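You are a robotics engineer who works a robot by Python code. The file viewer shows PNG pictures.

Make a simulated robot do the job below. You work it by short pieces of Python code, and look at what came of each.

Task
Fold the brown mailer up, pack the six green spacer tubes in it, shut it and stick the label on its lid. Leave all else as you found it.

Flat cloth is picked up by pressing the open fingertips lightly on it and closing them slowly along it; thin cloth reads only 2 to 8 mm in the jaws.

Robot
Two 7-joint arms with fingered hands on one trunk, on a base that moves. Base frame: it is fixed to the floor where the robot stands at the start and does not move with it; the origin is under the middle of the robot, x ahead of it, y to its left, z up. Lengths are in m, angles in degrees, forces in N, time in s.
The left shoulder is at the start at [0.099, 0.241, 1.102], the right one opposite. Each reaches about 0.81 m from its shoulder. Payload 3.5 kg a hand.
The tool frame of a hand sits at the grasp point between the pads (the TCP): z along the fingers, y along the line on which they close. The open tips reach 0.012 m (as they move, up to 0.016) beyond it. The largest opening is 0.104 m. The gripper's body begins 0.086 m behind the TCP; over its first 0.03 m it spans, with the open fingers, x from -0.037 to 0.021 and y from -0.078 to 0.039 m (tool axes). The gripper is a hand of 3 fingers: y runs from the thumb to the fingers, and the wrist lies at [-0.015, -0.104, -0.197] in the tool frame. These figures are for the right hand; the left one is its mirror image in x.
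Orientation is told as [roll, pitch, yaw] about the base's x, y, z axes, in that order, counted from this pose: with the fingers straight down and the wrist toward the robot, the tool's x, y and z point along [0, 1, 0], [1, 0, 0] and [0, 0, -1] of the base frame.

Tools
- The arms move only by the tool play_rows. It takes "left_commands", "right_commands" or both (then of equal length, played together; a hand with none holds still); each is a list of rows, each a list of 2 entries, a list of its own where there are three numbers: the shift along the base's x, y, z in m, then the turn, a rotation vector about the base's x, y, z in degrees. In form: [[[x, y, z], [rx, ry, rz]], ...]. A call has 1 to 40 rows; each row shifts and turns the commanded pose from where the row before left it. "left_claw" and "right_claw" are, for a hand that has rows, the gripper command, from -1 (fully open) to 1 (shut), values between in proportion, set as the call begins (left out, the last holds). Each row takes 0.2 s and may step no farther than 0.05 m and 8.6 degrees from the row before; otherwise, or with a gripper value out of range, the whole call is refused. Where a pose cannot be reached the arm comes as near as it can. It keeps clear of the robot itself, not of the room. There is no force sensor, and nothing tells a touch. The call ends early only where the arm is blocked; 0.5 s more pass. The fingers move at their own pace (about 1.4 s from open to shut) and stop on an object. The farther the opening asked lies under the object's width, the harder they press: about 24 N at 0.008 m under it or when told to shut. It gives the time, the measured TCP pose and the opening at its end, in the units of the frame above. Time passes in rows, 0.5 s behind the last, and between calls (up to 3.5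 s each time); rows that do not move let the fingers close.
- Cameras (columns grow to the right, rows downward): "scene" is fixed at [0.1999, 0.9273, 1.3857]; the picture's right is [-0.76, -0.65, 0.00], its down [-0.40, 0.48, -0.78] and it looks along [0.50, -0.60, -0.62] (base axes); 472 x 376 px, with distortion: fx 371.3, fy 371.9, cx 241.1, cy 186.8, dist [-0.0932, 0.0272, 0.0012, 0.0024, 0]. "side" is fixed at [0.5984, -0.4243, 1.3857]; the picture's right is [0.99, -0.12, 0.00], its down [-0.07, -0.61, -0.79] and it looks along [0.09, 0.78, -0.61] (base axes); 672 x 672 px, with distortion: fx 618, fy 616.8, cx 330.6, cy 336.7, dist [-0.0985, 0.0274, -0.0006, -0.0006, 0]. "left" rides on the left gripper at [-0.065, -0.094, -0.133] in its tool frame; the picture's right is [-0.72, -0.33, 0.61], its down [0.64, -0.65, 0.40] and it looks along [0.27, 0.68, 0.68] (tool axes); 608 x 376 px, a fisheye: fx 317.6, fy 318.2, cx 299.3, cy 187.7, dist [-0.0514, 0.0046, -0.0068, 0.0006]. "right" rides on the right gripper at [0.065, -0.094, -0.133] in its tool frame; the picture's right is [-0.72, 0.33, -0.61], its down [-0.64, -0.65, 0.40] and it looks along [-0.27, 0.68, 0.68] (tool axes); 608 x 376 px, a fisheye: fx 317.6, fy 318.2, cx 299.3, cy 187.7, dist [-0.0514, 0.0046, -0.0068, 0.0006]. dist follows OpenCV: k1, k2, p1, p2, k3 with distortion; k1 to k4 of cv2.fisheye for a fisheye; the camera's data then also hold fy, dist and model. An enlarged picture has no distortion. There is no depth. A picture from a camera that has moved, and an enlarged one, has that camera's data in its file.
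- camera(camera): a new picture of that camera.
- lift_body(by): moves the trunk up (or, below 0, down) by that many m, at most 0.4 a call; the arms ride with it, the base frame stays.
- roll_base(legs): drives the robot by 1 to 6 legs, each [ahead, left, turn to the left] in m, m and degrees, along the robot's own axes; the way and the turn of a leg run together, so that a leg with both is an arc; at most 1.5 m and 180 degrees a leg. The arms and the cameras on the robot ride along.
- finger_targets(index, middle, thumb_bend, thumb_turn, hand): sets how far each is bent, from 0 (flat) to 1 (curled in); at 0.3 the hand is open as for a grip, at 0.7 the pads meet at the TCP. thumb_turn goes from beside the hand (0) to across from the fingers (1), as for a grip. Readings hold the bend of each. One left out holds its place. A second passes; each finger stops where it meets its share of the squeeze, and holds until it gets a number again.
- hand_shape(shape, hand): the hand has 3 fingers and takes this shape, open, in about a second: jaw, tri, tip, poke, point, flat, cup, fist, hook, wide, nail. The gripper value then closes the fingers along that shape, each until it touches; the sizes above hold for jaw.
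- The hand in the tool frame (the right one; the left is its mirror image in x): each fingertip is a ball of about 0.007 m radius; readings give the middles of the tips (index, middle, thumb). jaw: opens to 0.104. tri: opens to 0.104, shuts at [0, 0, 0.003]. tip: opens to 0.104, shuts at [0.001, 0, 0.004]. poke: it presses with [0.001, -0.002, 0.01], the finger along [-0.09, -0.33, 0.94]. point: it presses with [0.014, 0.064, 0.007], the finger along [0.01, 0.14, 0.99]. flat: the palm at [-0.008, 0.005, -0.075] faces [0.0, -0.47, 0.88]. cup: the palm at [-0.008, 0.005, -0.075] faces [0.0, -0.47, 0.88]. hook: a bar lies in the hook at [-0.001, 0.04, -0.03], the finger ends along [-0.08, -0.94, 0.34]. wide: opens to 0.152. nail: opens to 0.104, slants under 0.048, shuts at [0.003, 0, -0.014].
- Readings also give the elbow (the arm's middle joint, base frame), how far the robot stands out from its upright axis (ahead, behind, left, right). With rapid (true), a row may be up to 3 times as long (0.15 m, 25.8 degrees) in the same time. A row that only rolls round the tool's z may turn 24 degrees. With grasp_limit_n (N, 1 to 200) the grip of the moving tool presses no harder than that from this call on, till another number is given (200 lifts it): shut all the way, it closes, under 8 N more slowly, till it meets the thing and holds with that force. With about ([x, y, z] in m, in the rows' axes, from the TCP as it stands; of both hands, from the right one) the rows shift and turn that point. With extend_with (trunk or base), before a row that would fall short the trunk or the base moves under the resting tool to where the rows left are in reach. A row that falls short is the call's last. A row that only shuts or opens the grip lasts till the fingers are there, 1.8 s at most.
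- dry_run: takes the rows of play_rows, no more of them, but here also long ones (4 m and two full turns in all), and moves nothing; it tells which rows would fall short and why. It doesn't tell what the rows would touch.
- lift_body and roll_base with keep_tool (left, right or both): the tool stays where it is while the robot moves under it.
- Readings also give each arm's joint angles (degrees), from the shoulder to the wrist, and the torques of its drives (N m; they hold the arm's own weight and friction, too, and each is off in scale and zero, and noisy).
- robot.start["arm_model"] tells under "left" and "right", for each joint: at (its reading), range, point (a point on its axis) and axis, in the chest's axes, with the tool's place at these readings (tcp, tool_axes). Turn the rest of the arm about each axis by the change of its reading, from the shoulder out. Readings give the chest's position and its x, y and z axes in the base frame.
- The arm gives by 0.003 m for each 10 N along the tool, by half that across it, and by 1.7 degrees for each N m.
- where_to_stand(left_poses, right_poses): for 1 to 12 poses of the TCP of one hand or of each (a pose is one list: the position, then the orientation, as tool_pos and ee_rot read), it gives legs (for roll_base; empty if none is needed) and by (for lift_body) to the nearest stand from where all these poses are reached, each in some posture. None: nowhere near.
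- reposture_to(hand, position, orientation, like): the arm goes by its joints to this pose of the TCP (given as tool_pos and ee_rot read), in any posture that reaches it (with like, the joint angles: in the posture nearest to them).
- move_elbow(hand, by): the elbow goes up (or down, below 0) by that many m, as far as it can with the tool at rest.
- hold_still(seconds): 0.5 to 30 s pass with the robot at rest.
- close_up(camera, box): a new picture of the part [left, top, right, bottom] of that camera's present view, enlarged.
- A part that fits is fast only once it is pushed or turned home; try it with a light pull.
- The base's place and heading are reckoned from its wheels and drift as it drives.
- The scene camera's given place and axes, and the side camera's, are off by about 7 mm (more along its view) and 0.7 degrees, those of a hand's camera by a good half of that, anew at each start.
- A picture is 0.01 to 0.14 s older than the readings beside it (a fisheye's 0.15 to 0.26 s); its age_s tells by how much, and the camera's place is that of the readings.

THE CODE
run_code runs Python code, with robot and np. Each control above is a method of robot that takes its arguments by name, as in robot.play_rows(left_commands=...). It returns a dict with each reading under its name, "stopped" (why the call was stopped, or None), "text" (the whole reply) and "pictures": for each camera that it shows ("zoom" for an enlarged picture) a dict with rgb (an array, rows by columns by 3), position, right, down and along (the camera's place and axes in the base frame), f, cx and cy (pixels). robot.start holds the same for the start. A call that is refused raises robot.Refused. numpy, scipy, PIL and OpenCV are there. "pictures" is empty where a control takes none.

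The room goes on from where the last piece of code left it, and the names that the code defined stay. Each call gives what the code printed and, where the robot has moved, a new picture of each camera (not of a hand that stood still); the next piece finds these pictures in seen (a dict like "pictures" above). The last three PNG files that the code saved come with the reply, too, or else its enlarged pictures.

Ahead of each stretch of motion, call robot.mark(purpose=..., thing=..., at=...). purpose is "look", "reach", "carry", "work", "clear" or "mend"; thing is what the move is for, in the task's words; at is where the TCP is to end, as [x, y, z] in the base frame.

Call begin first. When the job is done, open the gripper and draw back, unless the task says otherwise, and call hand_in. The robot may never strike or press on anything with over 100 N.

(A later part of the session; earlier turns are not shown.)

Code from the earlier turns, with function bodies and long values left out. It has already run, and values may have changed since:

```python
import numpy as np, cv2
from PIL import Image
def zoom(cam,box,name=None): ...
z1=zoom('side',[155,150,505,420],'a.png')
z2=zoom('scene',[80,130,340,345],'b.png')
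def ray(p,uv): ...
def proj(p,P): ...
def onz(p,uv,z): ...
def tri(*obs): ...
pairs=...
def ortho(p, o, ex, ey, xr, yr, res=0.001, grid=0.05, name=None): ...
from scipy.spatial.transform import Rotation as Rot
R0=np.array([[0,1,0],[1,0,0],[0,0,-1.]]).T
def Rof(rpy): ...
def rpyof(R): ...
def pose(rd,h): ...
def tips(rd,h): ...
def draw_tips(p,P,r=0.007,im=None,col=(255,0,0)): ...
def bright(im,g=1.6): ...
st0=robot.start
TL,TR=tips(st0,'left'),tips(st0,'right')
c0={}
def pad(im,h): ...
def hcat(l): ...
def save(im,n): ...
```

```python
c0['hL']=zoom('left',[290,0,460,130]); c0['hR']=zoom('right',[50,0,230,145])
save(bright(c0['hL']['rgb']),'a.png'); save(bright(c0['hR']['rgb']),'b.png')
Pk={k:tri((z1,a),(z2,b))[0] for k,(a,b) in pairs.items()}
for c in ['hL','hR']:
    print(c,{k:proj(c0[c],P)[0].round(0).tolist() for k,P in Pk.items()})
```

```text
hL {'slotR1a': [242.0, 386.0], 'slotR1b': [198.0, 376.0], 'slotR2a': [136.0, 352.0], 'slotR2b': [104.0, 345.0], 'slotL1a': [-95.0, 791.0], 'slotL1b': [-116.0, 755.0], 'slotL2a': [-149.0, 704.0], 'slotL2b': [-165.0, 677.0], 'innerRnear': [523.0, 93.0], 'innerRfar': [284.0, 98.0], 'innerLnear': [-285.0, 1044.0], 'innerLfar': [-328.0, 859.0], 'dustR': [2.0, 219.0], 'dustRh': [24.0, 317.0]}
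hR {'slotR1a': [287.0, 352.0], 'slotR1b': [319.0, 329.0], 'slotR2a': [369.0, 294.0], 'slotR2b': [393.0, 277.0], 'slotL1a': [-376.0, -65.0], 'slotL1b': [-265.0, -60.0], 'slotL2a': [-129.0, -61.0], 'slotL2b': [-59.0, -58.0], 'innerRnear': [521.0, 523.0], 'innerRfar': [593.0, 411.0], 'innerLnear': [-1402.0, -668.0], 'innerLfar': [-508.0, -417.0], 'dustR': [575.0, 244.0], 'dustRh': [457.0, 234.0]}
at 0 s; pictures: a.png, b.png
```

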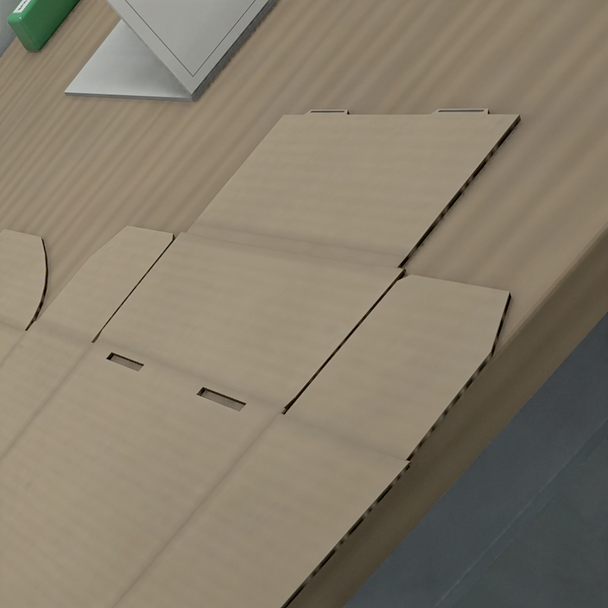

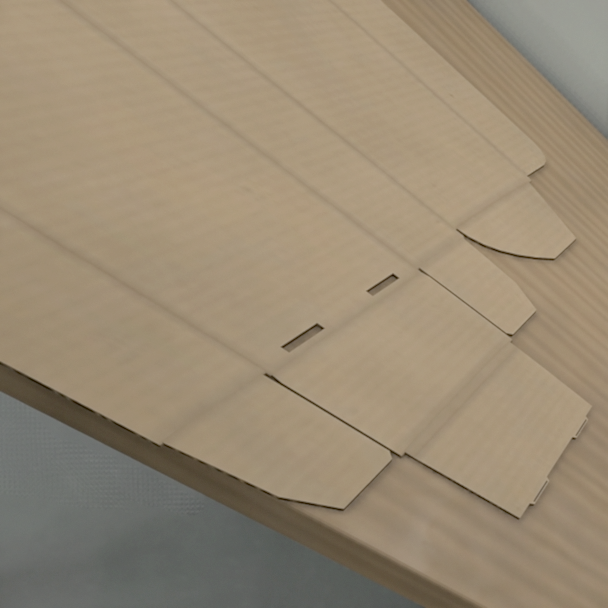

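```python
from scipy.optimize import least_squares
CAMS=['side','scene','left','right']
def corr(p,cam,par,rd=None):
    """par: 6 per cam (dpos, drot rad); fixed: base axes; hand: tool axes"""
    i=CAMS.index(cam); d=par[6*i:6*i+6]; q=dict(p)
    if cam in('left','right'):
        _,R=pose(rd,cam); dp=R@d[:3]; dR=Rot.from_rotvec(R@d[3:]).as_matrix()
    else: dp=d[:3]; dR=Rot.from_rotvec(d[3:]).as_matrix()
    q['position']=p['position']+dp
    for k in('right','down','along'): q[k]=dR@p[k]
    return q
tipobs=[('side',c0['sL'],TL[0],(555,453)),('side',c0['sL'],TL[2],(110,461)),('side',c0['sR'],TR[1],(598,426)),('side',c0['sR'],TR[2],(80,428)),
('scene',c0['cL'],TL[1],(83,201)),('scene',c0['cL'],TL[2],(363,317)),('scene',c0['cL'],TL[0],(108,187)),('scene',c0['cR'],TR[0],(108,277)),('scene',c0['cR'],TR[2],(337,337)),
('left',c0['hLt'],TL[0],(256,88)),('left',c0['hLt'],TL[1],(218,120)),('left',c0['hLt'],TL[2],(412,482)),
('right',c0['hRt'],TR[0],(354,102)),('right',c0['hRt'],TR[1],(391,135)),('right',c0['hRt'],TR[2],(204,483))]
names=list(pairs)
pobs=[]
for k,(a_,b_) in pairs.items(): pobs+= [('side',z1,k,a_),('scene',z2,k,b_)]
for k,uv in {'slotR1a':(243,407),'slotR1b':(201,391),'slotR2a':(141,367),'slotR2b':(109,356),'innerRnear':(520,115),'innerRfar':(284,115)}.items(): pobs.append(('left',c0['hL'],k,uv))
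for k,uv in {'slotR1a':(285,349),'slotR1b':(321,326),'slotR2a':(370,293),'slotR2b':(396,276),'innerRnear':(521,517),'innerRfar':(592,406),'dustR':(576,239),'dustRh':(458,231)}.items(): pobs.append(('right',c0['hR'],k,uv))
def perp(q,uv,X):
    d=ray(q,uv)[0]; e=X-q['position']; return e-d*(e@d)
def res(x):
    par=x[:24]; z=x[24]; P={k:np.r_[x[25+2*i:27+2*i],z] for i,k in enumerate(names)}
    r=[]
    for c,p,X,uv in tipobs: r+=list(perp(corr(p,c,par,st0),uv,X)/0.0012)
    for c,p,k,uv in pobs: r+=list(perp(corr(p,c,par,st0),uv,P[k])/0.001)
    for i in range(4):
        s=(0.006,np.radians(0.6)) if i<2 else (0.003,np.radians(0.35))
        r+=list(par[6*i:6*i+3]/s[0])+list(par[6*i+3:6*i+6]/s[1])
    return np.array(r)
x0=np.r_[np.zeros(24),0.804,np.concatenate([Pk[k][:2] for k in names])]
sol=least_squares(res,x0); CP=sol.x[:24].copy()
print(sol.cost,len(sol.fun)); print(CP.reshape(4,6)*[1000,1000,1000,57.3,57.3,57.3]); ZB=sol.x[24]; print('z',ZB,np.sqrt(np.linalg.inv(sol.jac.T@sol.jac)[24,24]))
PB={k:np.r_[sol.x[25+2*i:27+2*i],ZB] for i,k in enumerate(names)}
for k in names: print(k,PB[k])
C0=np.mean([PB[k] for k in names if k.startswith('slot')],0)
d=np.mean([PB[k] for k in names if k.startswith('slotL')],0)-np.mean([PB[k] for k in names if k.startswith('slotR')],0)
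A0=np.degrees(np.arctan2(-d[0],d[1])); print(C0,A0,np.linalg.norm(d))
def axes(a): a=np.radians(a); return np.array([np.cos(a),np.sin(a),0]),np.array([-np.sin(a),np.cos(a),0])
ex,ey=axes(A0)
_=ortho(corr(z1,'side',CP),C0,ex,ey,[-0.2,0.45],[-0.33,0.33],res=0.0007,name='a.png')
_=ortho(corr(z2,'scene',CP),C0,ex,ey,[-0.2,0.45],[-0.33,0.33],res=0.0007,name='b.png')
```

```text
21.74126181094306 195
[[ 1.9629  8.6108 -3.4291 -0.1009 -0.1983  0.0835]
 [-9.4766  3.851   1.2788  0.4333 -0.7558 -0.0789]
 [ 3.0264 -1.9388 -3.7909 -0.411  -0.2103  0.1622]
 [-1.16   -0.9773 -0.8999  0.235   0.18   -0.095 ]]
z 0.801712897344668 0.000990951078111735
slotR1a [0.5634 0.3402 0.8017]
slotR1b [0.5945 0.3467 0.8017]
slotR2a [0.6456 0.3569 0.8017]
slotR2b [0.677  0.3638 0.8017]
slotL1a [0.5158 0.5751 0.8017]
slotL1b [0.5476 0.5812 0.8017]
slotL2a [0.599  0.5916 0.8017]
slotL2b [0.6302 0.598  0.8017]
innerRnear [0.579  0.1838 0.8017]
innerRfar [0.7225 0.212  0.8017]
innerLnear [0.4709 0.7258 0.8017]
innerLfar [0.6142 0.755  0.8017]
dustR [0.9033 0.3479 0.8017]
dustRh [0.7701 0.3839 0.8017]
[0.5966 0.4692 0.8017] 11.32021295090042 0.23925276430526804
at 0 s; pictures: a.png, b.png
```

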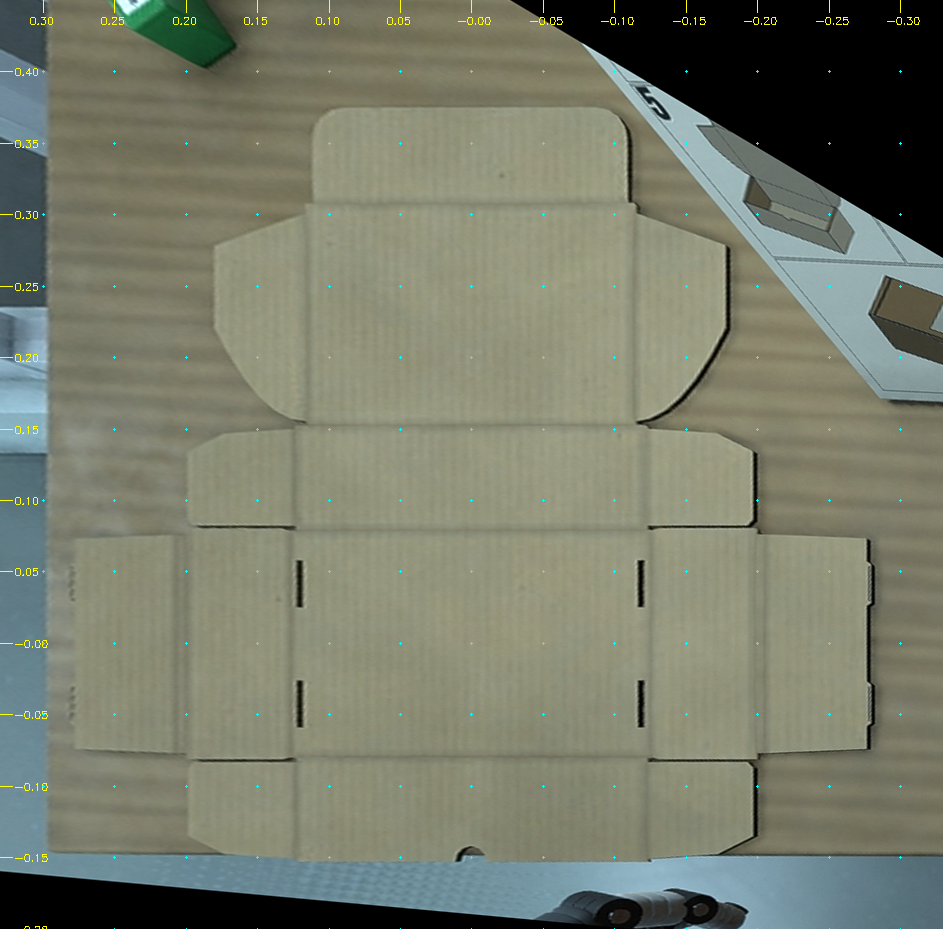

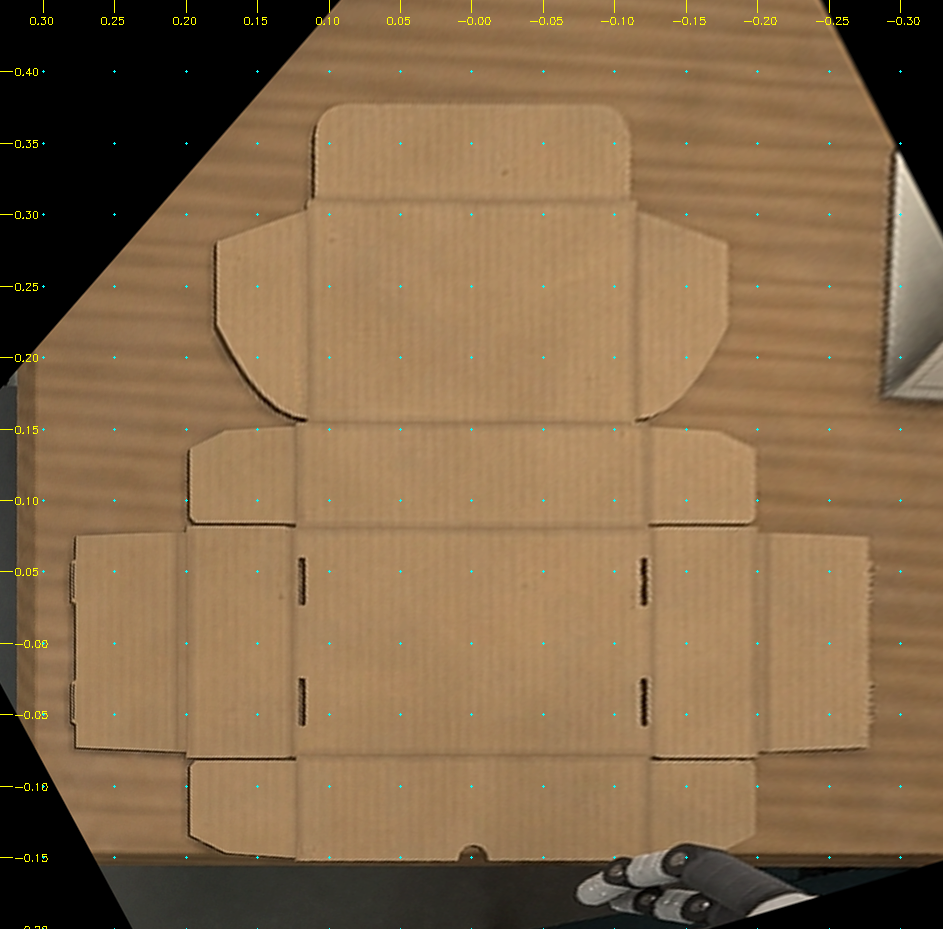

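```python
pL,RL=pose(st0,'left')
qs,qc=corr(c0['sL'],'side',CP),corr(c0['cL'],'scene',CP)
def tri_off(a,b,off):
    A=np.zeros((3,3)); bb=np.zeros(3)
    for q,uv,o in((qs,a,-off),(qc,b,off)):
        d=ray(q,uv)[0]; M=np.eye(3)-np.outer(d,d); A+=M; bb+=M@(q['position']-o*RL[:,0])
    return RL.T@(np.linalg.solve(A,bb)-pL)
for k,a,b,o in [('iPIP',(465,343),(140,129),.009),('iDIP',(520,420),(115,163),.008),('mPIP',(548,289),(77,125),.009),('mDIP',(579,385),(66,176),.008),('mMCP',(400,140),(175,78),0),('tIP',(101,411),(352,277),.009),('tMCP',(120,295),(360,200),0),('tCMC',(125,120),(350,125),0)]:
    print(k,tri_off(a,b,o))
# arm model
AM=robot.start['arm_model']
def fk(h,q):
    m=AM[h]; R=np.eye(3); t=np.zeros(3); pts=[]; ax=[]
    for i in range(7):
        a=np.array(m['axis'][i]); a=a/np.linalg.norm(a); p=np.array(m['point'][i])
        pts.append(R@p+t); ax.append(R@a)
        Ri=Rot.from_rotvec(a*np.radians(q[i]-m['at'][i])).as_matrix()
        t=t+R@(p-Ri@p); R=R@Ri
    return R@np.array(m['tcp'])+t, R@np.array(m['tool_axes']).T, np.array(pts), np.array(ax)
def chest(rd): return np.array(rd['chest position']),np.array(rd['chest axes']).T
cp_,cR_=chest(st0)
for h in('left','right'):
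    p,R,pts,ax=fk(h,st0[h+'_joint angles']); print(h,cp_+cR_@p,rpyof(cR_@R)); print(cp_+pts@cR_.T)
    pp,RR=pose(st0,h); print('wrist in tool',(cp_+pts[5:]@cR_.T-pp)@RR, (ax[6]@cR_.T)@RR)
    print(np.linalg.norm(pts[3]-pts[1]),np.linalg.norm(pts[5]-pts[3]))
    p,R,pts,ax=fk(h,[0,0,0,2,0,0,0]); print(pts,np.linalg.norm(pts[5]-pts[1]))
z=zoom('scene',[300,0,472,376],'a.png')
```

```text
iPIP [-0.0103  0.0458 -0.0368]
iDIP [-0.0097  0.0543 -0.013 ]
mPIP [ 0.0091  0.0649 -0.0416]
mDIP [ 0.0098  0.0666 -0.0124]
mMCP [ 0.0116  0.0323 -0.0795]
tIP [-0.004  -0.0512 -0.0194]
tMCP [-0.0045 -0.0421 -0.0478]
tCMC [ 0.0086 -0.0332 -0.0894]
left [0.3307 0.4617 0.9275] [ 0.0462  0.0395 -0.0043]
[[0.0999 0.1738 1.1012]
 [0.0999 0.2408 1.1012]
 [0.0729 0.3066 1.0452]
 [0.0294 0.4777 0.9261]
 [0.098  0.4959 0.9871]
 [0.2264 0.4767 1.1249]
 [0.2595 0.4767 1.0809]]
wrist in tool [[ 0.0146 -0.1032 -0.1964]
 [ 0.0146 -0.0701 -0.1523]] [ 0.0008 -0.6012 -0.7991]
0.3029299716311556 0.2799256987486673
[[ 0.02    0.1735  0.    ]
 [ 0.02    0.2405  0.    ]
 [ 0.02    0.2406 -0.0905]
 [ 0.0486  0.2405 -0.3016]
 [ 0.023   0.2404 -0.3916]
 [ 0.0296  0.2404 -0.5808]
 [ 0.0315  0.2404 -0.6359]] 0.5809219882700333
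right [0.4306 0.0719 0.9766] [0.0562 0.018  0.0018]
[[ 0.0999 -0.1732  1.1012]
 [ 0.0999 -0.2402  1.1012]
 [ 0.1903 -0.2377  1.0998]
 [ 0.4007 -0.204   1.1038]
 [ 0.3951 -0.1137  1.1276]
 [ 0.3262  0.0566  1.1739]
 [ 0.3593  0.0566  1.1299]]
wrist in tool [[-0.015  -0.1036 -0.1971]
 [-0.015  -0.0705 -0.1531]] [0.0008 0.6016 0.7988]
0.3029797701397203 0.27985656998322817
[[ 0.02   -0.1735  0.    ]
 [ 0.02   -0.2405  0.    ]
 [ 0.02   -0.2405 -0.0905]
 [ 0.0488 -0.2405 -0.3016]
 [ 0.0232 -0.2405 -0.3916]
 [ 0.0298 -0.2404 -0.5808]
 [ 0.0317 -0.2404 -0.6358]] 0.5809059136012156
at 0 s; pictures: a.png
```

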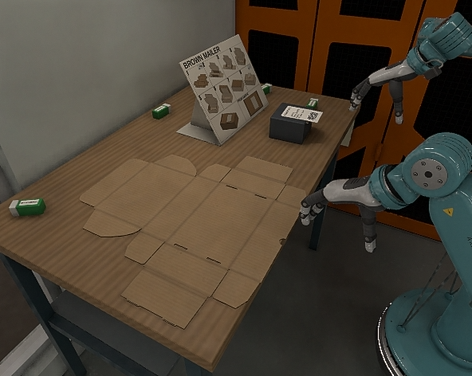

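```python
ex,ey=axes(A0); ez=np.array([0,0,1.]); RT=np.stack([ex,ey,ez],1)   # table frame -> base
def T2B(p): return C0+RT@np.array(p,float)
def B2T(p): return (np.array(p,float)-C0)@RT
def rx(a): return Rot.from_euler('x',a,degrees=True).as_matrix()
def ry(a): return Rot.from_euler('y',a,degrees=True).as_matrix()
def rz(a): return Rot.from_euler('z',a,degrees=True).as_matrix()
def ik(h,p,R,q0,ch,iters=60,wq=0.0):
    cp,cR=ch; p=cR.T@(p-cp); R=cR.T@R; q=np.array(q0,float); lo,hi=np.array(AM[h]['range']).T
    for it in range(iters):
        pp,RR,pts,ax=fk(h,q)
        e=np.r_[p-pp,0.2*Rot.from_matrix(R@RR.T).as_rotvec()]
        if np.linalg.norm(e)<2e-4 and it>3: break
        J=np.vstack([np.cross(ax,pp-pts).T,0.2*ax.T])
        Jp=J.T@np.linalg.inv(J@J.T+1e-4*np.eye(6))
        mid=(lo+hi)/2; g=-((q-mid)/((hi-lo)/2))**5*0.05
        dq=np.degrees(Jp@e+(np.eye(7)-Jp@J)@g*wq)
        dq*=min(1,15/np.abs(dq).max()); q=np.clip(q+dq,lo+1,hi-1)
    return q,np.linalg.norm(e),cp+pts@cR.T
def chest_at(u,v,head=0,c=st0):
    cp,cR=chest(c); Rr=RT@rz(head); o=T2B([u,v,0]); o[2]=0
    return o+Rr@cp,Rr@cR
rng=np.random.default_rng(0)
def sols(h,p,R,ch,n=14):
    out=[]; lo,hi=np.array(AM[h]['range']).T
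    for i in range(n):
        q,e,pts=ik(h,p,R,rng.uniform(lo,hi)*0.7,ch,80,wq=1)
        if e<1e-3 and not any(np.abs(q-o[0]).max()<35 for o in out): out.append((q,B2T(pts[3])))
    return out
FD=np.array([0,0.78,0.62]); FD/=np.linalg.norm(FD); FT=np.array([0,0.106,-0.02])
def flatR(az,el,roll):
    # fingers along azimuth az, el below the horizontal; roll 0 = palm down, about the finger line
    base=ry(-(90-np.degrees(np.arctan2(FD[1],FD[2]))))@R0
    return rz(az)@ry(el)@rx(roll)@base
print(flatR(0,0,0)@FD, flatR(0,0,-90)@np.array([0,-0.62,0.78]))
DB=np.array([-0.04,0.205,0])
for ur,vr in[(-0.488,0.19)]:
    ch=chest_at(ur,vr)
    for nm,h,p,R in [('hold0','right',np.array([0,-0.04,0.01]),rz(60)@R0),('hold','right',DB+[0,-0.04,0.01],rz(60)@R0),
        ('pinchL','left',DB+[0,0.12,0.04],rz(-90)@R0),('pinchR','right',DB+[0,-0.12,0.04],rz(90)@R0)]:
        print(nm)
        for q,el in sols(h,T2B(p),RT@R,ch): print('   ',q.round(0),el.round(2))
    for nm,tp,R in [('front',[-0.13,0.11,-0.03],flatR(-75,0,-90)),('back',[0.175,0.1,-0.03],flatR(-75,0,-90)),('backpd',[0.175,0.1,-0.03],flatR(-75,0,0)),('side',[0,0.26,-0.03],flatR(-80,0,0))]:
        print(nm)
        for q,el in sols('left',T2B(DB+tp-R@FT),RT@R,ch): print('   ',q.round(0),el.round(2))
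```

```text
[ 1.  0. -0.] [-0.     -0.9964 -0.    ]
hold0
    [-43. 132.  23. 112. -40.  13. 130.] [-0.2  -0.27  0.4 ]
    [  33.   31.   -6.  112. -118.   95.  148.] [-0.27 -0.2   0.07]
    [-65. 117.  56. 112. 100. -31. -22.] [-0.23 -0.31  0.32]
    [ 36.  43. -17. 112.  70. -83. -27.] [-0.27 -0.25  0.1 ]
    [-38. 145.  10. 112.  38.  12.  59.] [-0.18 -0.22  0.44]
    [ 62.  64. -58. 112. -96.  56. 160.] [-0.26 -0.31  0.21]
hold
    [  54.   27.  -53.  119. -131.   79. -171.] [-0.19 -0.17  0.1 ]
    [  30.   -7.  -19.  119.   23. -106.  -27.] [-0.28 -0.    0.02]
    [ 123.   23. -133.  119.   47.  -24.   65.] [-0.11 -0.15  0.38]
    [ 69.  34. -70. 119.  54. -67.  19.] [-0.16 -0.2   0.16]
    [  28.  -12.  -16.  119. -162.  108.  148.] [-0.28  0.02  0.02]
pinchL
    [  45.   27.  -23.  113. -106.  101.  141.] [-0.22  0.56  0.08]
    [ 102.   53. -101.  113.  108.  -48.  -40.] [-0.18  0.65  0.29]
    [-43. 146.  30. 113. -17.  24.  99.] [-0.16  0.59  0.42]
    [  42.   17.  -13.  113.   66. -112.  -43.] [-0.22  0.51  0.06]
pinchR
    [ 115.   45. -118.  113.  -65.   37.  140.] [-0.16 -0.24  0.34]
    [ 95.  49. -93. 113. 101. -51. -33.] [-0.17 -0.26  0.27]
    [-59. 138.  54. 113. 123. -32. -45.] [-0.16 -0.23  0.36]
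    [  42.   11.  -14.  113. -120.  114.  137.] [-0.22 -0.1   0.05]
    [-48. 146.  39. 113. -33.  23. 117.] [-0.15 -0.2   0.41]
    [ 67.  43. -58. 113. -92.  73. 149.] [-0.19 -0.24  0.18]
    [ 48.  26. -28. 113.  73. -98. -35.] [-0.21 -0.17  0.09]
front
    [ 19.  70. -67. 103.  -9.  58. 122.] [-0.36  0.7   0.17]
    [-16.  22.  10. 103. 114. -94. -13.] [-0.5   0.55  0.04]
    [  67.   67. -128.  103. -163.  -60.  -80.] [-0.29  0.7   0.2 ]
    [  79.   62. -145.  103.   27.   63.   91.] [-0.25  0.69  0.21]
    [-10.  57. -26. 103. -32.  65. 142.] [-0.43  0.68  0.13]
back
backpd
side
    [ 50.  59. -76.  53. -12.  80.  50.] [-0.28  0.68  0.16]
    [  30.   25.   29.   53.   81. -114. -107.] [-0.28  0.57  0.05]
    [ 34.  53. -39.  53. -36.  85.  61.] [-0.3   0.66  0.13]
    [  27.   45.  -15.   53.  125.  -92. -113.] [-0.31  0.64  0.1 ]
    [  43.   58.  -62.   53.  160.  -81. -126.] [-0.28  0.67  0.15]
at 0 s; pictures: none, as the robot has not moved
```

```python
robot.mark(purpose='reach',thing='brown mailer',at=T2B([0,-0.04,0.01]).round(3).tolist())
rd=robot.hand_shape(shape='flat',hand='left')
print(rd['left_fingertips'],rd['left_bend'],rd['left_tool_pos'],rd['left_ee_rot'])
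rdflat=rd
f1=zoom('side',[0,130,170,300]); f2=zoom('scene',[280,140,440,268]); f3=robot.camera(camera='left')['pictures']['left']
save(bright(hcat([draw_tips(corr(f1,'side',CP),tips(rd,'left')),draw_tips(corr(f2,'scene',CP),tips(rd,'left'))])),'a.png')
tgt=T2B([-0.475,0.19,0])[:2]; th=np.radians(A0)
al=(rz(-A0/2)[:2,:2]@tgt)/(np.sin(th/2)/(th/2)); print(tgt,al)
rd=robot.roll_base(legs=[[float(al[0]),float(al[1]),float(A0)]])
print(rd['text'])
```

```text
[[-0.0108, 0.0915, -0.0198], [0.0113, 0.1053, -0.0178], [-0.0481, 0.0514, -0.0443]] [0.03, 0.01, 0.34, 0.21] [0.3296, 0.4624, 0.9285] [0.1, 0.0, 0.0]
[0.0936 0.5623] [0.1488 0.5512]
t: 4.0
left_tool_pos: [0.3315, 1.0747, 0.9272]
left_ee_rot: [-0.1, 0.0, 10.9]
left_gripper_width: 0.0
left_shape: flat
left_bend: [0.0, 0.0, 0.7, 0.0]
left_fingertips: [[-0.012, 0.0982, -0.0254], [0.0109, 0.1064, -0.0201], [-0.0411, 0.0559, -0.0473]]
left_joint angles: [-12.9, 46.6, 64.5, 136.5, 73.8, -100.0, 5.9]
left_joint torques: [0.86, 9.35, 3.46, 1.42, -0.08, 0.6, 0.11]
left_elbow: [0.0315, 1.0335, 0.9265]
right_tool_pos: [0.5036, 0.71, 0.9767]
right_ee_rot: [-0.1, -0.1, 10.9]
right_gripper_width: 0.1037
right_shape: jaw
right_bend: [0.3, 0.3, 0.3, 0.97]
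right_fingertips: [[0.0065, 0.0573, 0.0036], [-0.0106, 0.0592, 0.004], [0.0003, -0.0584, 0.0026]]
right_joint angles: [101.9, -1.7, -75.4, 110.0, -123.5, 114.5, -80.9]
right_joint torques: [9.56, 0.52, 4.95, -0.21, -0.59, -0.06, -0.04]
right_elbow: [0.5257, 0.4357, 1.1061]
trunk travel left (down, up): [-0.2, 0.554]
robot x, y, heading: [0.0954, 0.5584, 11.2]
stands out: [0.506, 0.24, 0.551, 0.296]
chest position: [0.1737, 0.5744, 1.1074]
chest axes: [[0.9575, 0.1848, -0.2216], [-0.1897, 0.9818, -0.0007], [0.2175, 0.0427, 0.9751]]
at 4 s; pictures: scene, right, left, side, a.png
```

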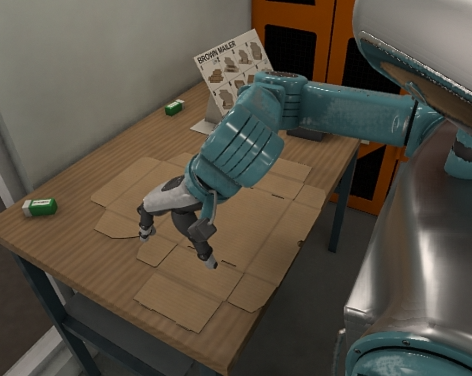

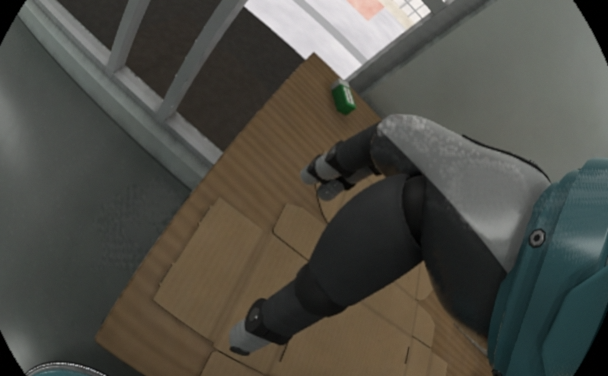

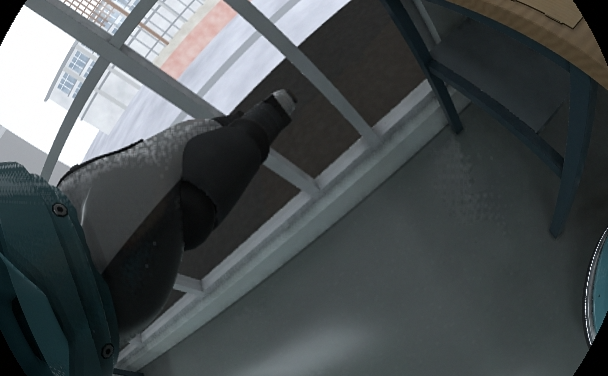

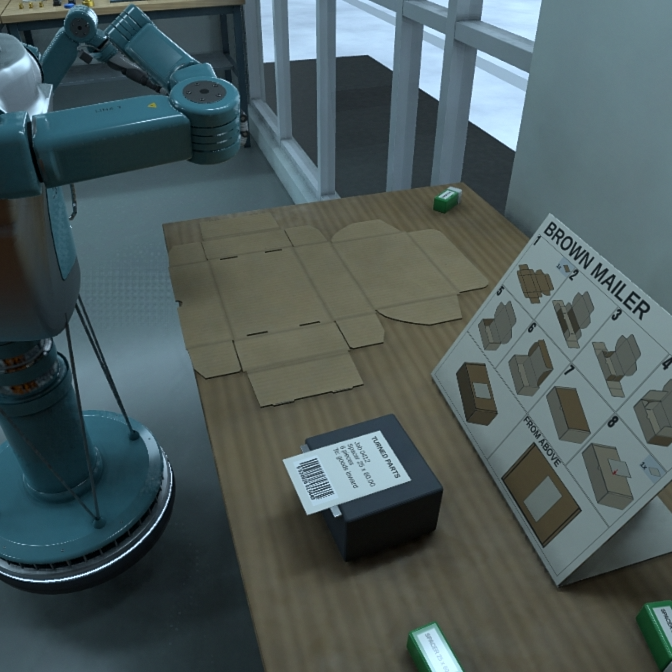

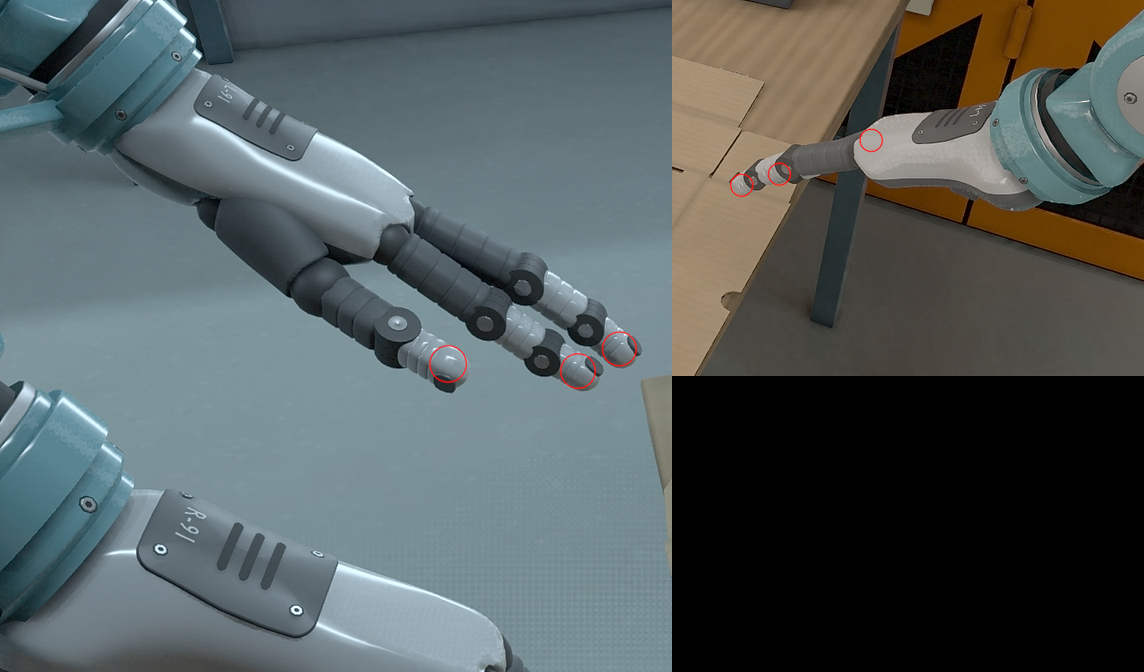

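```python
rd1=rd
g1=zoom('scene',[125,190,235,278]); g2=zoom('right',[130,170,330,376]); g3=zoom('side',[200,60,312,172])
save(bright(hcat([draw_tips(corr(g1,'scene',CP),tips(rd,'right')),draw_tips(corr(g3,'side',CP),np.vstack([tips(rd,'right'),tips(rd,'left')]))])),'a.png')
q=corr(g2,'right',CP,rd)
im=bright(g2['rgb'])
for k in names:
    uv=proj(q,PB[k])[0]
    if 0<uv[0]<608 and 0<uv[1]<608: print(k,uv.round(1)); cv2.circle(im,tuple(int(v) for v in uv),3,(255,0,0),1)
save(im,'b.png')
print(proj(corr(g1,'scene',CP),tips(rd,'right')))
```

```text
slotL1a [479.8 477.9]
slotL1b [504.2 406.2]
slotL2a [537.1 307.5]
slotL2b [554. 256.]
innerLnear [162.2 326. ]
innerLfar [349.1  64.1]
[[ 99.2078 214.6276]
 [125.9554 183.6433]
 [377.9052 321.4566]]
at 4 s; pictures: a.png, b.png
```

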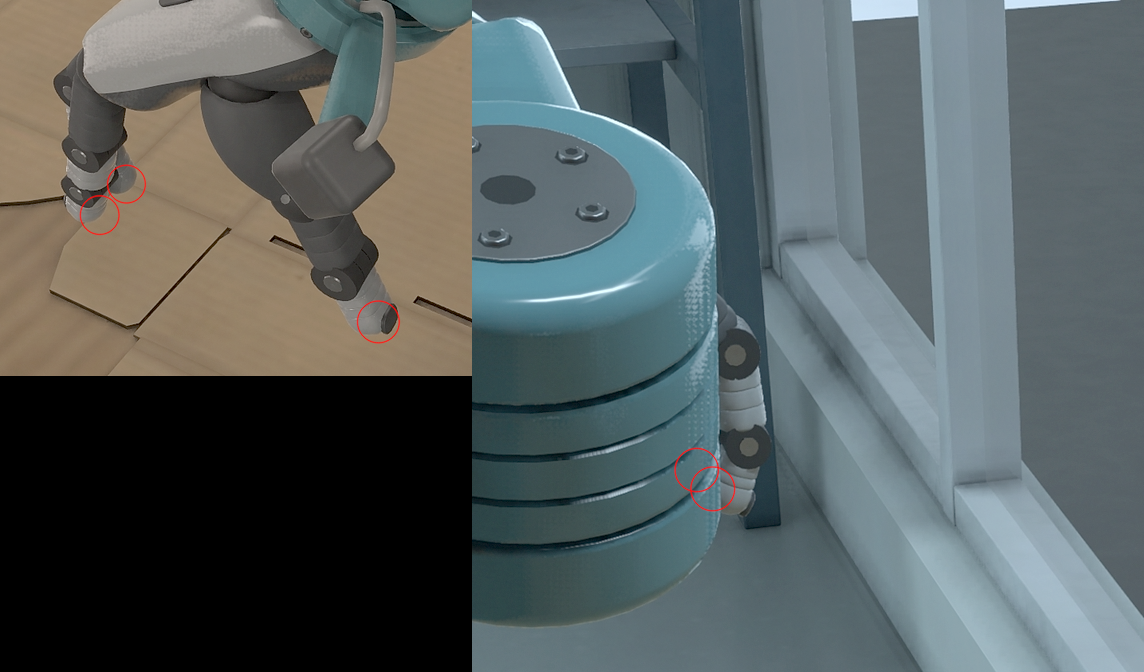

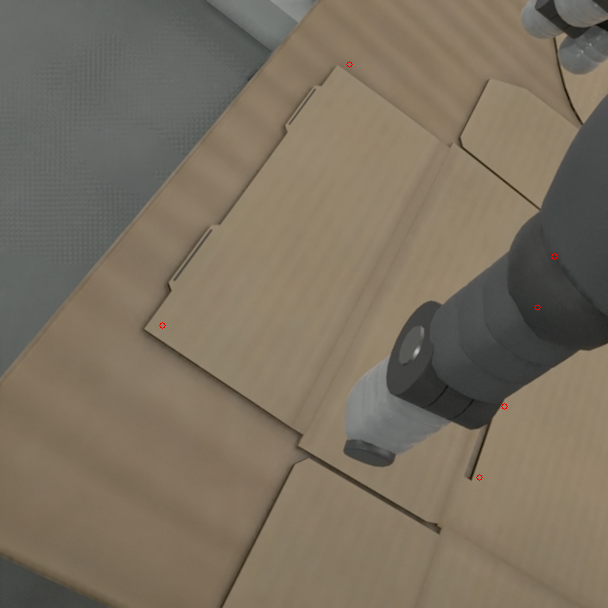

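```python
OD=dict(R=np.eye(3),t=np.zeros(3))      # reported -> true base
def setOD(x,piv):
    R=rz(x[2]); OD['R']=R; OD['t']=piv-R@piv+np.array([x[0],x[1],x[3] if len(x)>3 else 0])
def r2T(p): return B2T(np.array(p,float)@OD['R'].T+OD['t'])
def T2r(p): return (np.array(p,float)@RT.T+C0-OD['t'])@OD['R']
def Rr2T(R): return RT.T@OD['R']@R
def RT2r(R): return OD['R'].T@RT@R
def poseT(rd,h): p,R=pose(rd,h); return r2T(p),Rr2T(R)
def tipsT(rd,h): return r2T(tips(rd,h))
def camT(p,cam,rd=None):
    q=corr(p,cam,CP,rd)
    if cam in('left','right'):
        q['position']=r2T(q['position'])
        for k in('right','down','along'): q[k]=Rr2T(q[k])
    else:
        q['position']=B2T(q['position'])
        for k in('right','down','along'): q[k]=RT.T@q[k]
    return q
piv=np.r_[rd['robot x, y, heading'][:2],0]
def resod(x):
    setOD(x,piv); r=[]; T=tipsT(rd1,'right')
    for p,c,i,uv in[(g1,'scene',0,(86,203)),(g1,'scene',2,(368,314)),(g1,'scene',1,(121,176)),(g3,'side',1,(264,496))]: r+=list(perp(camT(p,c),uv,T[i])/0.0012)
    for k,uv in[('innerLnear',(145,329)),('innerLfar',(338,66)),('slotL1a',(469,478))]: r+=list(perp(camT(g2,'right',rd1),uv,B2T(PB[k]))/0.001)
    return np.r_[r,x[:2]/0.01,x[2]/0.7]
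s=least_squares(resod,np.zeros(3)); setOD(s.x,piv); print(s.x,s.cost,np.sqrt(np.diag(np.linalg.inv(s.jac.T@s.jac))))
print('robot',r2T(piv)); 
for h in('left','right'): print(h,poseT(rd,h)[0],rpyof(poseT(rd,h)[1]))
def chestT(rd): cp,cR=chest(rd); return r2T(cp),Rr2T(cR)
def armT(rd,h,q):
    cp,cR=chestT(rd); p,R,pts,ax=fk(h,q); return cp+cR@p,cR@R,cp+pts@cR.T
# holding pose
Rh0=rz(50)@R0; ph0=np.array([0,-0.035,0.09])
q,e,pts=ik('right',ph0,Rh0,[45,35,-30,112,65,-85,-15],chestT(rd),wq=1); print(q,e,pts[3])
q0=np.array(rd['right_joint angles'])
for s_ in np.linspace(0,1,11):
    p,R,pts=armT(rd,'right',q0+(q-q0)*s_); print(round(s_,1),p,R[:,2].round(2),'wrist',pts[5],'elbow',pts[3])
qhold=q
_=ortho(camT(seen['left'],'left',rd),[0,0,0],[1,0,0],[0,1,0],[-0.25,0.55],[0,0.5],res=0.001,name='a.png')
_=ortho(camT(seen['right'],'right',rd),[0,0,0],[1,0,0],[0,1,0],[-0.25,0.55],[0,0.5],res=0.001,name='b.png')
```

```text
[ 0.0044  0.0005 -0.4191] 12.676838082082234 [0.0008 0.0022 0.2858]
robot [-0.4695  0.1855 -0.8017]
left [-0.1333  0.643   0.1255] [-0.1     0.     -0.8393]
right [-0.039   0.2509  0.175 ] [-0.1    -0.1    -0.8393]
[ 45.0864  46.8888 -18.7473 123.5131  70.6225 -88.208   -4.0972] 9.610383284519231e-06 [-0.2398 -0.2713  0.1361]
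0.0 [-0.039   0.2518  0.176 ] [-0. -0. -1.] wrist [-0.1435  0.2386  0.3733] elbow [-0.0723 -0.0229  0.3039]
0.1 [-0.1139  0.2995  0.1721] [-0.46  0.32 -0.83] wrist [-0.1174  0.2081  0.3762] elbow [-0.0716 -0.0494  0.2766]
0.2 [-0.1761  0.3296  0.2362] [-0.75  0.56 -0.34] wrist [-0.0928  0.174   0.3737] elbow [-0.0757 -0.0762  0.2495]
0.3 [-0.1844  0.3286  0.342 ] [-0.71  0.64  0.28] wrist [-0.0712  0.1372  0.3665] elbow [-0.0846 -0.1029  0.2235]
0.4 [-0.1261  0.2924  0.4404] [-0.33  0.56  0.76] wrist [-0.0537  0.0984  0.3557] elbow [-0.0979 -0.1295  0.1995]
0.5 [-0.0224  0.2291  0.4859] [0.25 0.38 0.89] wrist [-0.0413  0.0585  0.3425] elbow [-0.1154 -0.1556  0.1783]
0.6 [0.0849 0.1555 0.4588] [0.75 0.18 0.63] wrist [-0.0344  0.0184  0.3283] elbow [-0.1364 -0.1811  0.1607]
0.7 [0.1541 0.0884 0.3705] [0.99 0.05 0.11] wrist [-0.0329 -0.0208  0.3145] elbow [-0.1602 -0.2056  0.1472]
0.8 [0.1602 0.0371 0.2552] [ 0.89  0.01 -0.46] wrist [-0.0365 -0.0584  0.3024] elbow [-0.186  -0.229   0.1385]
0.9 [ 0.1025 -0.0004  0.1521] [ 0.51  0.01 -0.86] wrist [-0.0443 -0.0933  0.2931] elbow [-0.2128 -0.251   0.1348]
1.0 [ 0.    -0.035  0.09 ] [-0.  0. -1.] wrist [-0.0555 -0.1247  0.2873] elbow [-0.2398 -0.2713  0.1361]
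at 4 s; pictures: a.png, b.png
```

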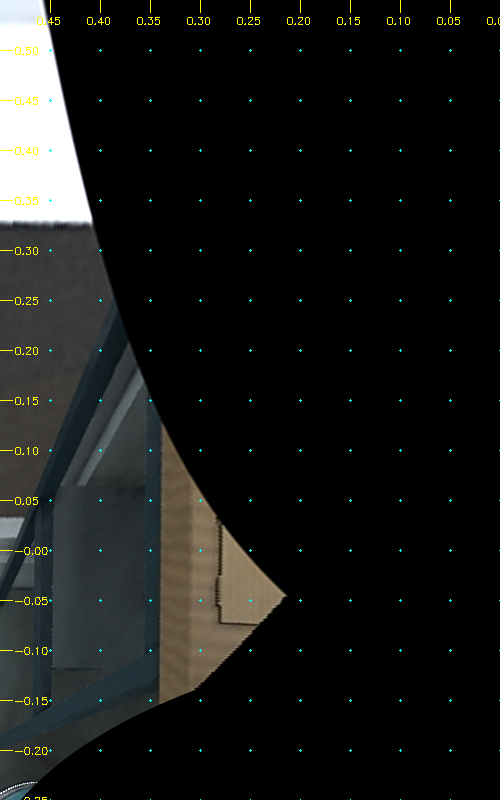

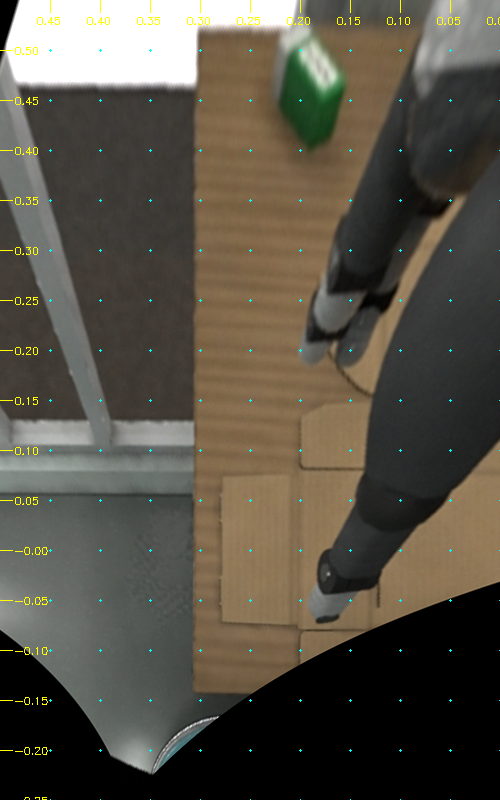

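```python
def mark(purpose,thing,pT): robot.mark(purpose=purpose,thing=thing,at=[round(float(v),3) for v in T2r(pT)])
Rh0=rz(60)@R0; ph0=np.array([-0.005,-0.035,0.08])
q,e,pts=ik('right',ph0,Rh0,qhold,chestT(rd),wq=1); print(q,e)
mark('reach','brown mailer',[-0.005,-0.035,0.01])
try:
    rd=robot.reposture_to(hand='right',position=T2r(ph0).tolist(),orientation=rpyof(RT2r(Rh0)).tolist(),like=q.round(1).tolist())
    print(rd['text'])
except robot.Refused as e: print('refused',e)
```

```text
[ 45.0911  47.9001 -20.078  120.2709  76.8022 -86.6509 -15.3378] 7.837188320169247e-06
t: 9.3
left_tool_pos: [0.3313, 1.0732, 0.9282]
left_ee_rot: [0.0, 0.0, 10.9]
left_gripper_width: 0.0
left_shape: flat
left_bend: [0.0, 0.0, 0.7, 0.0]
left_fingertips: [[-0.012, 0.0982, -0.0254], [0.0109, 0.1064, -0.0201], [-0.0411, 0.0559, -0.0473]]
left_joint angles: [-12.9, 46.5, 64.4, 136.6, 73.7, -99.9, 5.8]
left_joint torques: [1.45, 9.3, 3.41, 1.26, -0.01, 0.57, 0.07]
left_elbow: [0.0328, 1.0326, 0.925]
right_tool_pos: [0.5957, 0.4371, 0.8815]
right_ee_rot: [0.1, -0.1, 71.7]
right_gripper_width: 0.1037
right_shape: jaw
right_bend: [0.3, 0.3, 0.3, 0.97]
right_fingertips: [[0.0065, 0.0573, 0.0036], [-0.0106, 0.0592, 0.004], [0.0003, -0.0584, 0.0026]]
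right_joint angles: [46.0, 48.7, -21.3, 120.0, 77.4, -85.7, -15.0]
right_joint torques: [7.86, 5.92, 4.11, 1.98, 0.19, 0.35, -0.04]
right_elbow: [0.4135, 0.1508, 0.943]
trunk travel left (down, up): [-0.2, 0.554]
robot x, y, heading: [0.0939, 0.5571, 10.7]
stands out: [0.523, 0.24, 0.55, 0.538]
chest position: [0.1724, 0.5726, 1.1066]
chest axes: [[0.9576, 0.1849, -0.2208], [-0.1896, 0.9819, 0.0], [0.2168, 0.0419, 0.9753]]
at 9 s; pictures: scene, right, side
```

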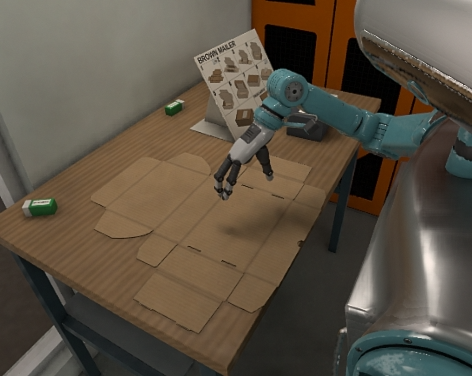

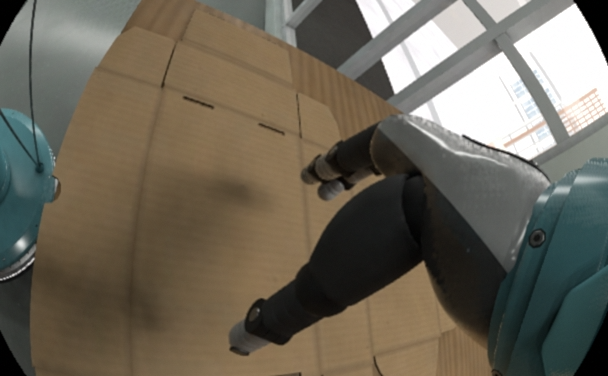

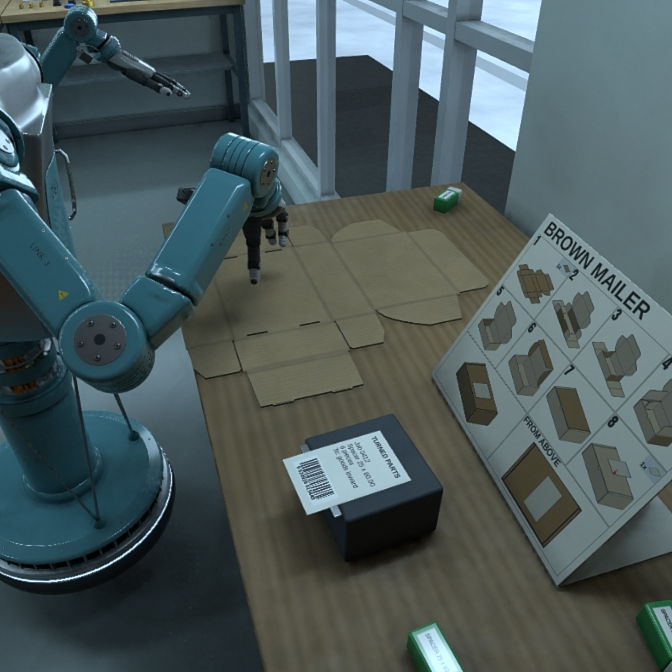

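```python
from scipy.spatial.transform import Slerp
from scipy.interpolate import CubicSpline, PchipInterpolator
CMD={'left':poseT(rd,'left'),'right':(ph0.copy(),Rh0.copy())}
def sample(start,wps,v=0.04,w=7.5,smooth=True,n=None,ease=True):
    """poses along waypoints [(p,R)], at most v m and w deg a row"""
    P=np.array([start[0]]+[np.array(x[0],float) for x in wps]); Rs=Rot.from_matrix([start[1]]+[x[1] for x in wps])
    d=np.maximum(np.linalg.norm(np.diff(P,axis=0),axis=1)/v,np.degrees((Rs[1:]*Rs[:-1].inv()).magnitude())/w); d=np.maximum(d,1e-3)
    s=np.r_[0,np.cumsum(d)]
    f=PchipInterpolator(s,P) if smooth and len(P)>2 else (lambda t: np.stack([np.interp(t,s,P[:,i]) for i in range(3)],-1))
    sl=Slerp(s,Rs); N=n or max(1,int(np.ceil(s[-1]+(1 if ease and s[-1]>2.5 else 0))))
    while True:
        st=np.ones(N)
        if ease and N>3: st[0]=st[-1]=0.55
        t=np.minimum(np.cumsum(st)/st.sum()*s[-1],s[-1]); pp=f(t); RR=sl(t)
        dp=np.linalg.norm(np.diff(np.vstack([P[:1],pp]),axis=0),axis=1)
        ra=Rot.concatenate([Rs[0],RR]); da=np.degrees((ra[1:]*ra[:-1].inv()).magnitude())
        if dp.max()<0.0495 and da.max()<8.5: break
        N+=1
    return list(zip(pp,RR.as_matrix()))
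def torows(start,poses):
    rows=[]; p,R=start; M=OD['R'].T@RT
    for p2,R2 in poses:
        rows.append([(M@(p2-p)).tolist(),(M@Rot.from_matrix(R2@R.T).as_rotvec(degrees=True)).tolist()]); p,R=p2,R2
    return rows
def show(rd,hs=('left','right')):
    for h in hs:
        p,R=poseT(rd,h); dR=np.degrees(Rot.from_matrix(R@CMD[h][1].T).as_rotvec())
        print(h,'T',p,'err',((p-CMD[h][0])*1000).round(1),'rot',dR.round(1),'w',rd[h+'_gripper_width'],'q',np.round(rd[h+'_joint angles']).astype(int).tolist())
        print('   tips',tipsT(rd,h).round(4).tolist(),'bend',rd[h+'_bend'],'tq',rd[h+'_joint torques'])
    if rd.get('stopped'): print('STOPPED',rd['stopped'])
def mkargs(left,right):
    n=max(len(left or []),len(right or [])); a={}
    for h,ps in(('left',left),('right',right)):
        if ps: a[h+'_commands']=torows(CMD[h],list(ps)+[ps[-1]]*(n-len(ps)))
    return a
def dry(left=None,right=None):
    r=robot.dry_run(**mkargs(left,right)); print('DRY:',r['text'][:700]); return r
def play(left=None,right=None,quiet=False,**kw):
    global rd
    rd=robot.play_rows(**mkargs(left,right),**kw)
    for h,ps in(('left',left),('right',right)):
        if ps: CMD[h]=(np.array(ps[-1][0]),np.array(ps[-1][1]))
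    if rd.get('stopped'):
        print(rd['text'][:600])
    if not quiet: show(rd,[h for h,ps in(('left',left),('right',right)) if ps])
    return rd
def go(h,wps,**kw): return sample(CMD[h],wps,**kw)
# box model
def H(R=np.eye(3),t=(0,0,0)): M=np.eye(4); M[:3,:3]=R; M[:3,3]=t; return M
def panels(B,a):
    g=lambda k:a.get(k,0.); out={}
    def add(n,M,poly): P=np.array([[x,y,0,1] for x,y in poly]); out[n]=(P@M.T)[:,:3]
    def rect(l,hw): return [(0,-hw),(l,-hw),(l,hw),(0,hw)]
    def hinge(M,t,yaw,ang): return M@H(rz(yaw)@ry(-ang),t)
    add('base',B,[(-.0795,-.126),(.0795,-.126),(.0795,.126),(-.0795,.126)])
    ear=[(0,.003),(.072,.003),(.076,.007),(.076,.055),(.051,.068),(0,.071)]
    for n,yaw,sg in(('F',180,-1),('B',0,1)):
        M=hinge(B,(sg*.0795,0,0),yaw,g(n)); add(n,M,rect(.073,.1225))
        for s_,side in((1,'L' if sg>0 else 'R'),(-1,'R' if sg>0 else 'L')):
            add(n+side,hinge(M,(0,s_*.1225,0),90*s_,g(n+side)),[(x,-s_*y) for x,y in ear])
    M=hinge(M,(.074,0,0),0,g('lid')); add('lid',M,rect(.155,.115))
    add('tuck',hinge(M,(.155,0,0),0,g('tuck')),[(0,-.11),(.052,-.11),(.067,-.095),(.067,.095),(.052,.11),(0,.11)])
    fl=[(0,.003),(.02,.008),(.04,.027),(.064,.068),(.064,.125),(0,.148)]
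    for s_,side in((1,'L'),(-1,'R')):
        add('d'+side,hinge(M,(0,s_*.115,0),90*s_,g('d'+side)),[(x,-s_*y) for x,y in fl])
        S=hinge(B,(0,s_*.126,0),90*s_,g('o'+side)); add('o'+side,S,rect(.073,.08))
        S=hinge(S,(.073,0,0),0,g('s'+side)); add('s'+side,S,rect(.009,.0765))
        S=hinge(S,(.009,0,0),0,g('i'+side)); add('i'+side,S,rect(.070,.075))
        for j,(y0,y1) in enumerate(((-.058,-.026),(.026,.058))): add('slot%s%d'%(side,j),B,[(y0,s_*.117),(y1,s_*.117),(y1,s_*.122),(y0,s_*.122)])
    return out
def overlay(q,pn,im=None,col=(255,0,0),only=None):
    im=bright(q['rgb']) if im is None else im
    for n,P in pn.items():
        if only and n not in only: continue
        Q=np.vstack([np.linspace(P[i],P[(i+1)%len(P)],8) for i in range(len(P))])
        if ((Q-q['position'])@q['along']).min()<0.01: continue
        uv=proj(q,Q)
        if np.abs(uv).max()<5000: cv2.polylines(im,[(uv*16).astype(np.int32)],True,col,1,cv2.LINE_AA,4)
    return im
def Bof(u,v,psi): return H(rz(psi),(u,v,0))
BX=Bof(0,0,0); ANG={}
save(cv2.resize(overlay(camT(seen['right'],'right',rd),panels(BX,ANG)),None,fx=1.6,fy=1.6),'a.png')
mark('reach','brown mailer',[-0.005,-0.035,0.008])
ps=go('right',[(np.array([-0.005,-0.035,0.02]),Rh0)],v=0.03)+[(np.array([-0.005,-0.035,w_]),Rh0) for w_ in(0.013,0.008)]
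_=play(right=ps,right_claw=-0.7)
print(rd['right_fingertips'])
```

```text
right T [-0.0047 -0.0341  0.0118] err [0.3 0.9 3.8] rot [ 0.6 -0.5 -0. ] w 0.0879 q [36, 48, -23, 117, 72, -76, -22]
   tips [[0.0159, 0.0125, 0.0083], [0.0314, 0.0046, 0.0095], [-0.0307, -0.0798, 0.0079]] bend [0.36, 0.36, 0.36, 0.98] tq [4.08, 7.42, 2.54, 1.36, -0.27, -0.33, -0.07]
[[0.0055, 0.0507, 0.0042], [-0.0118, 0.0516, 0.003], [-0.0004, -0.0526, 0.0032]]
at 11 s; pictures: scene, right, side, a.png
```

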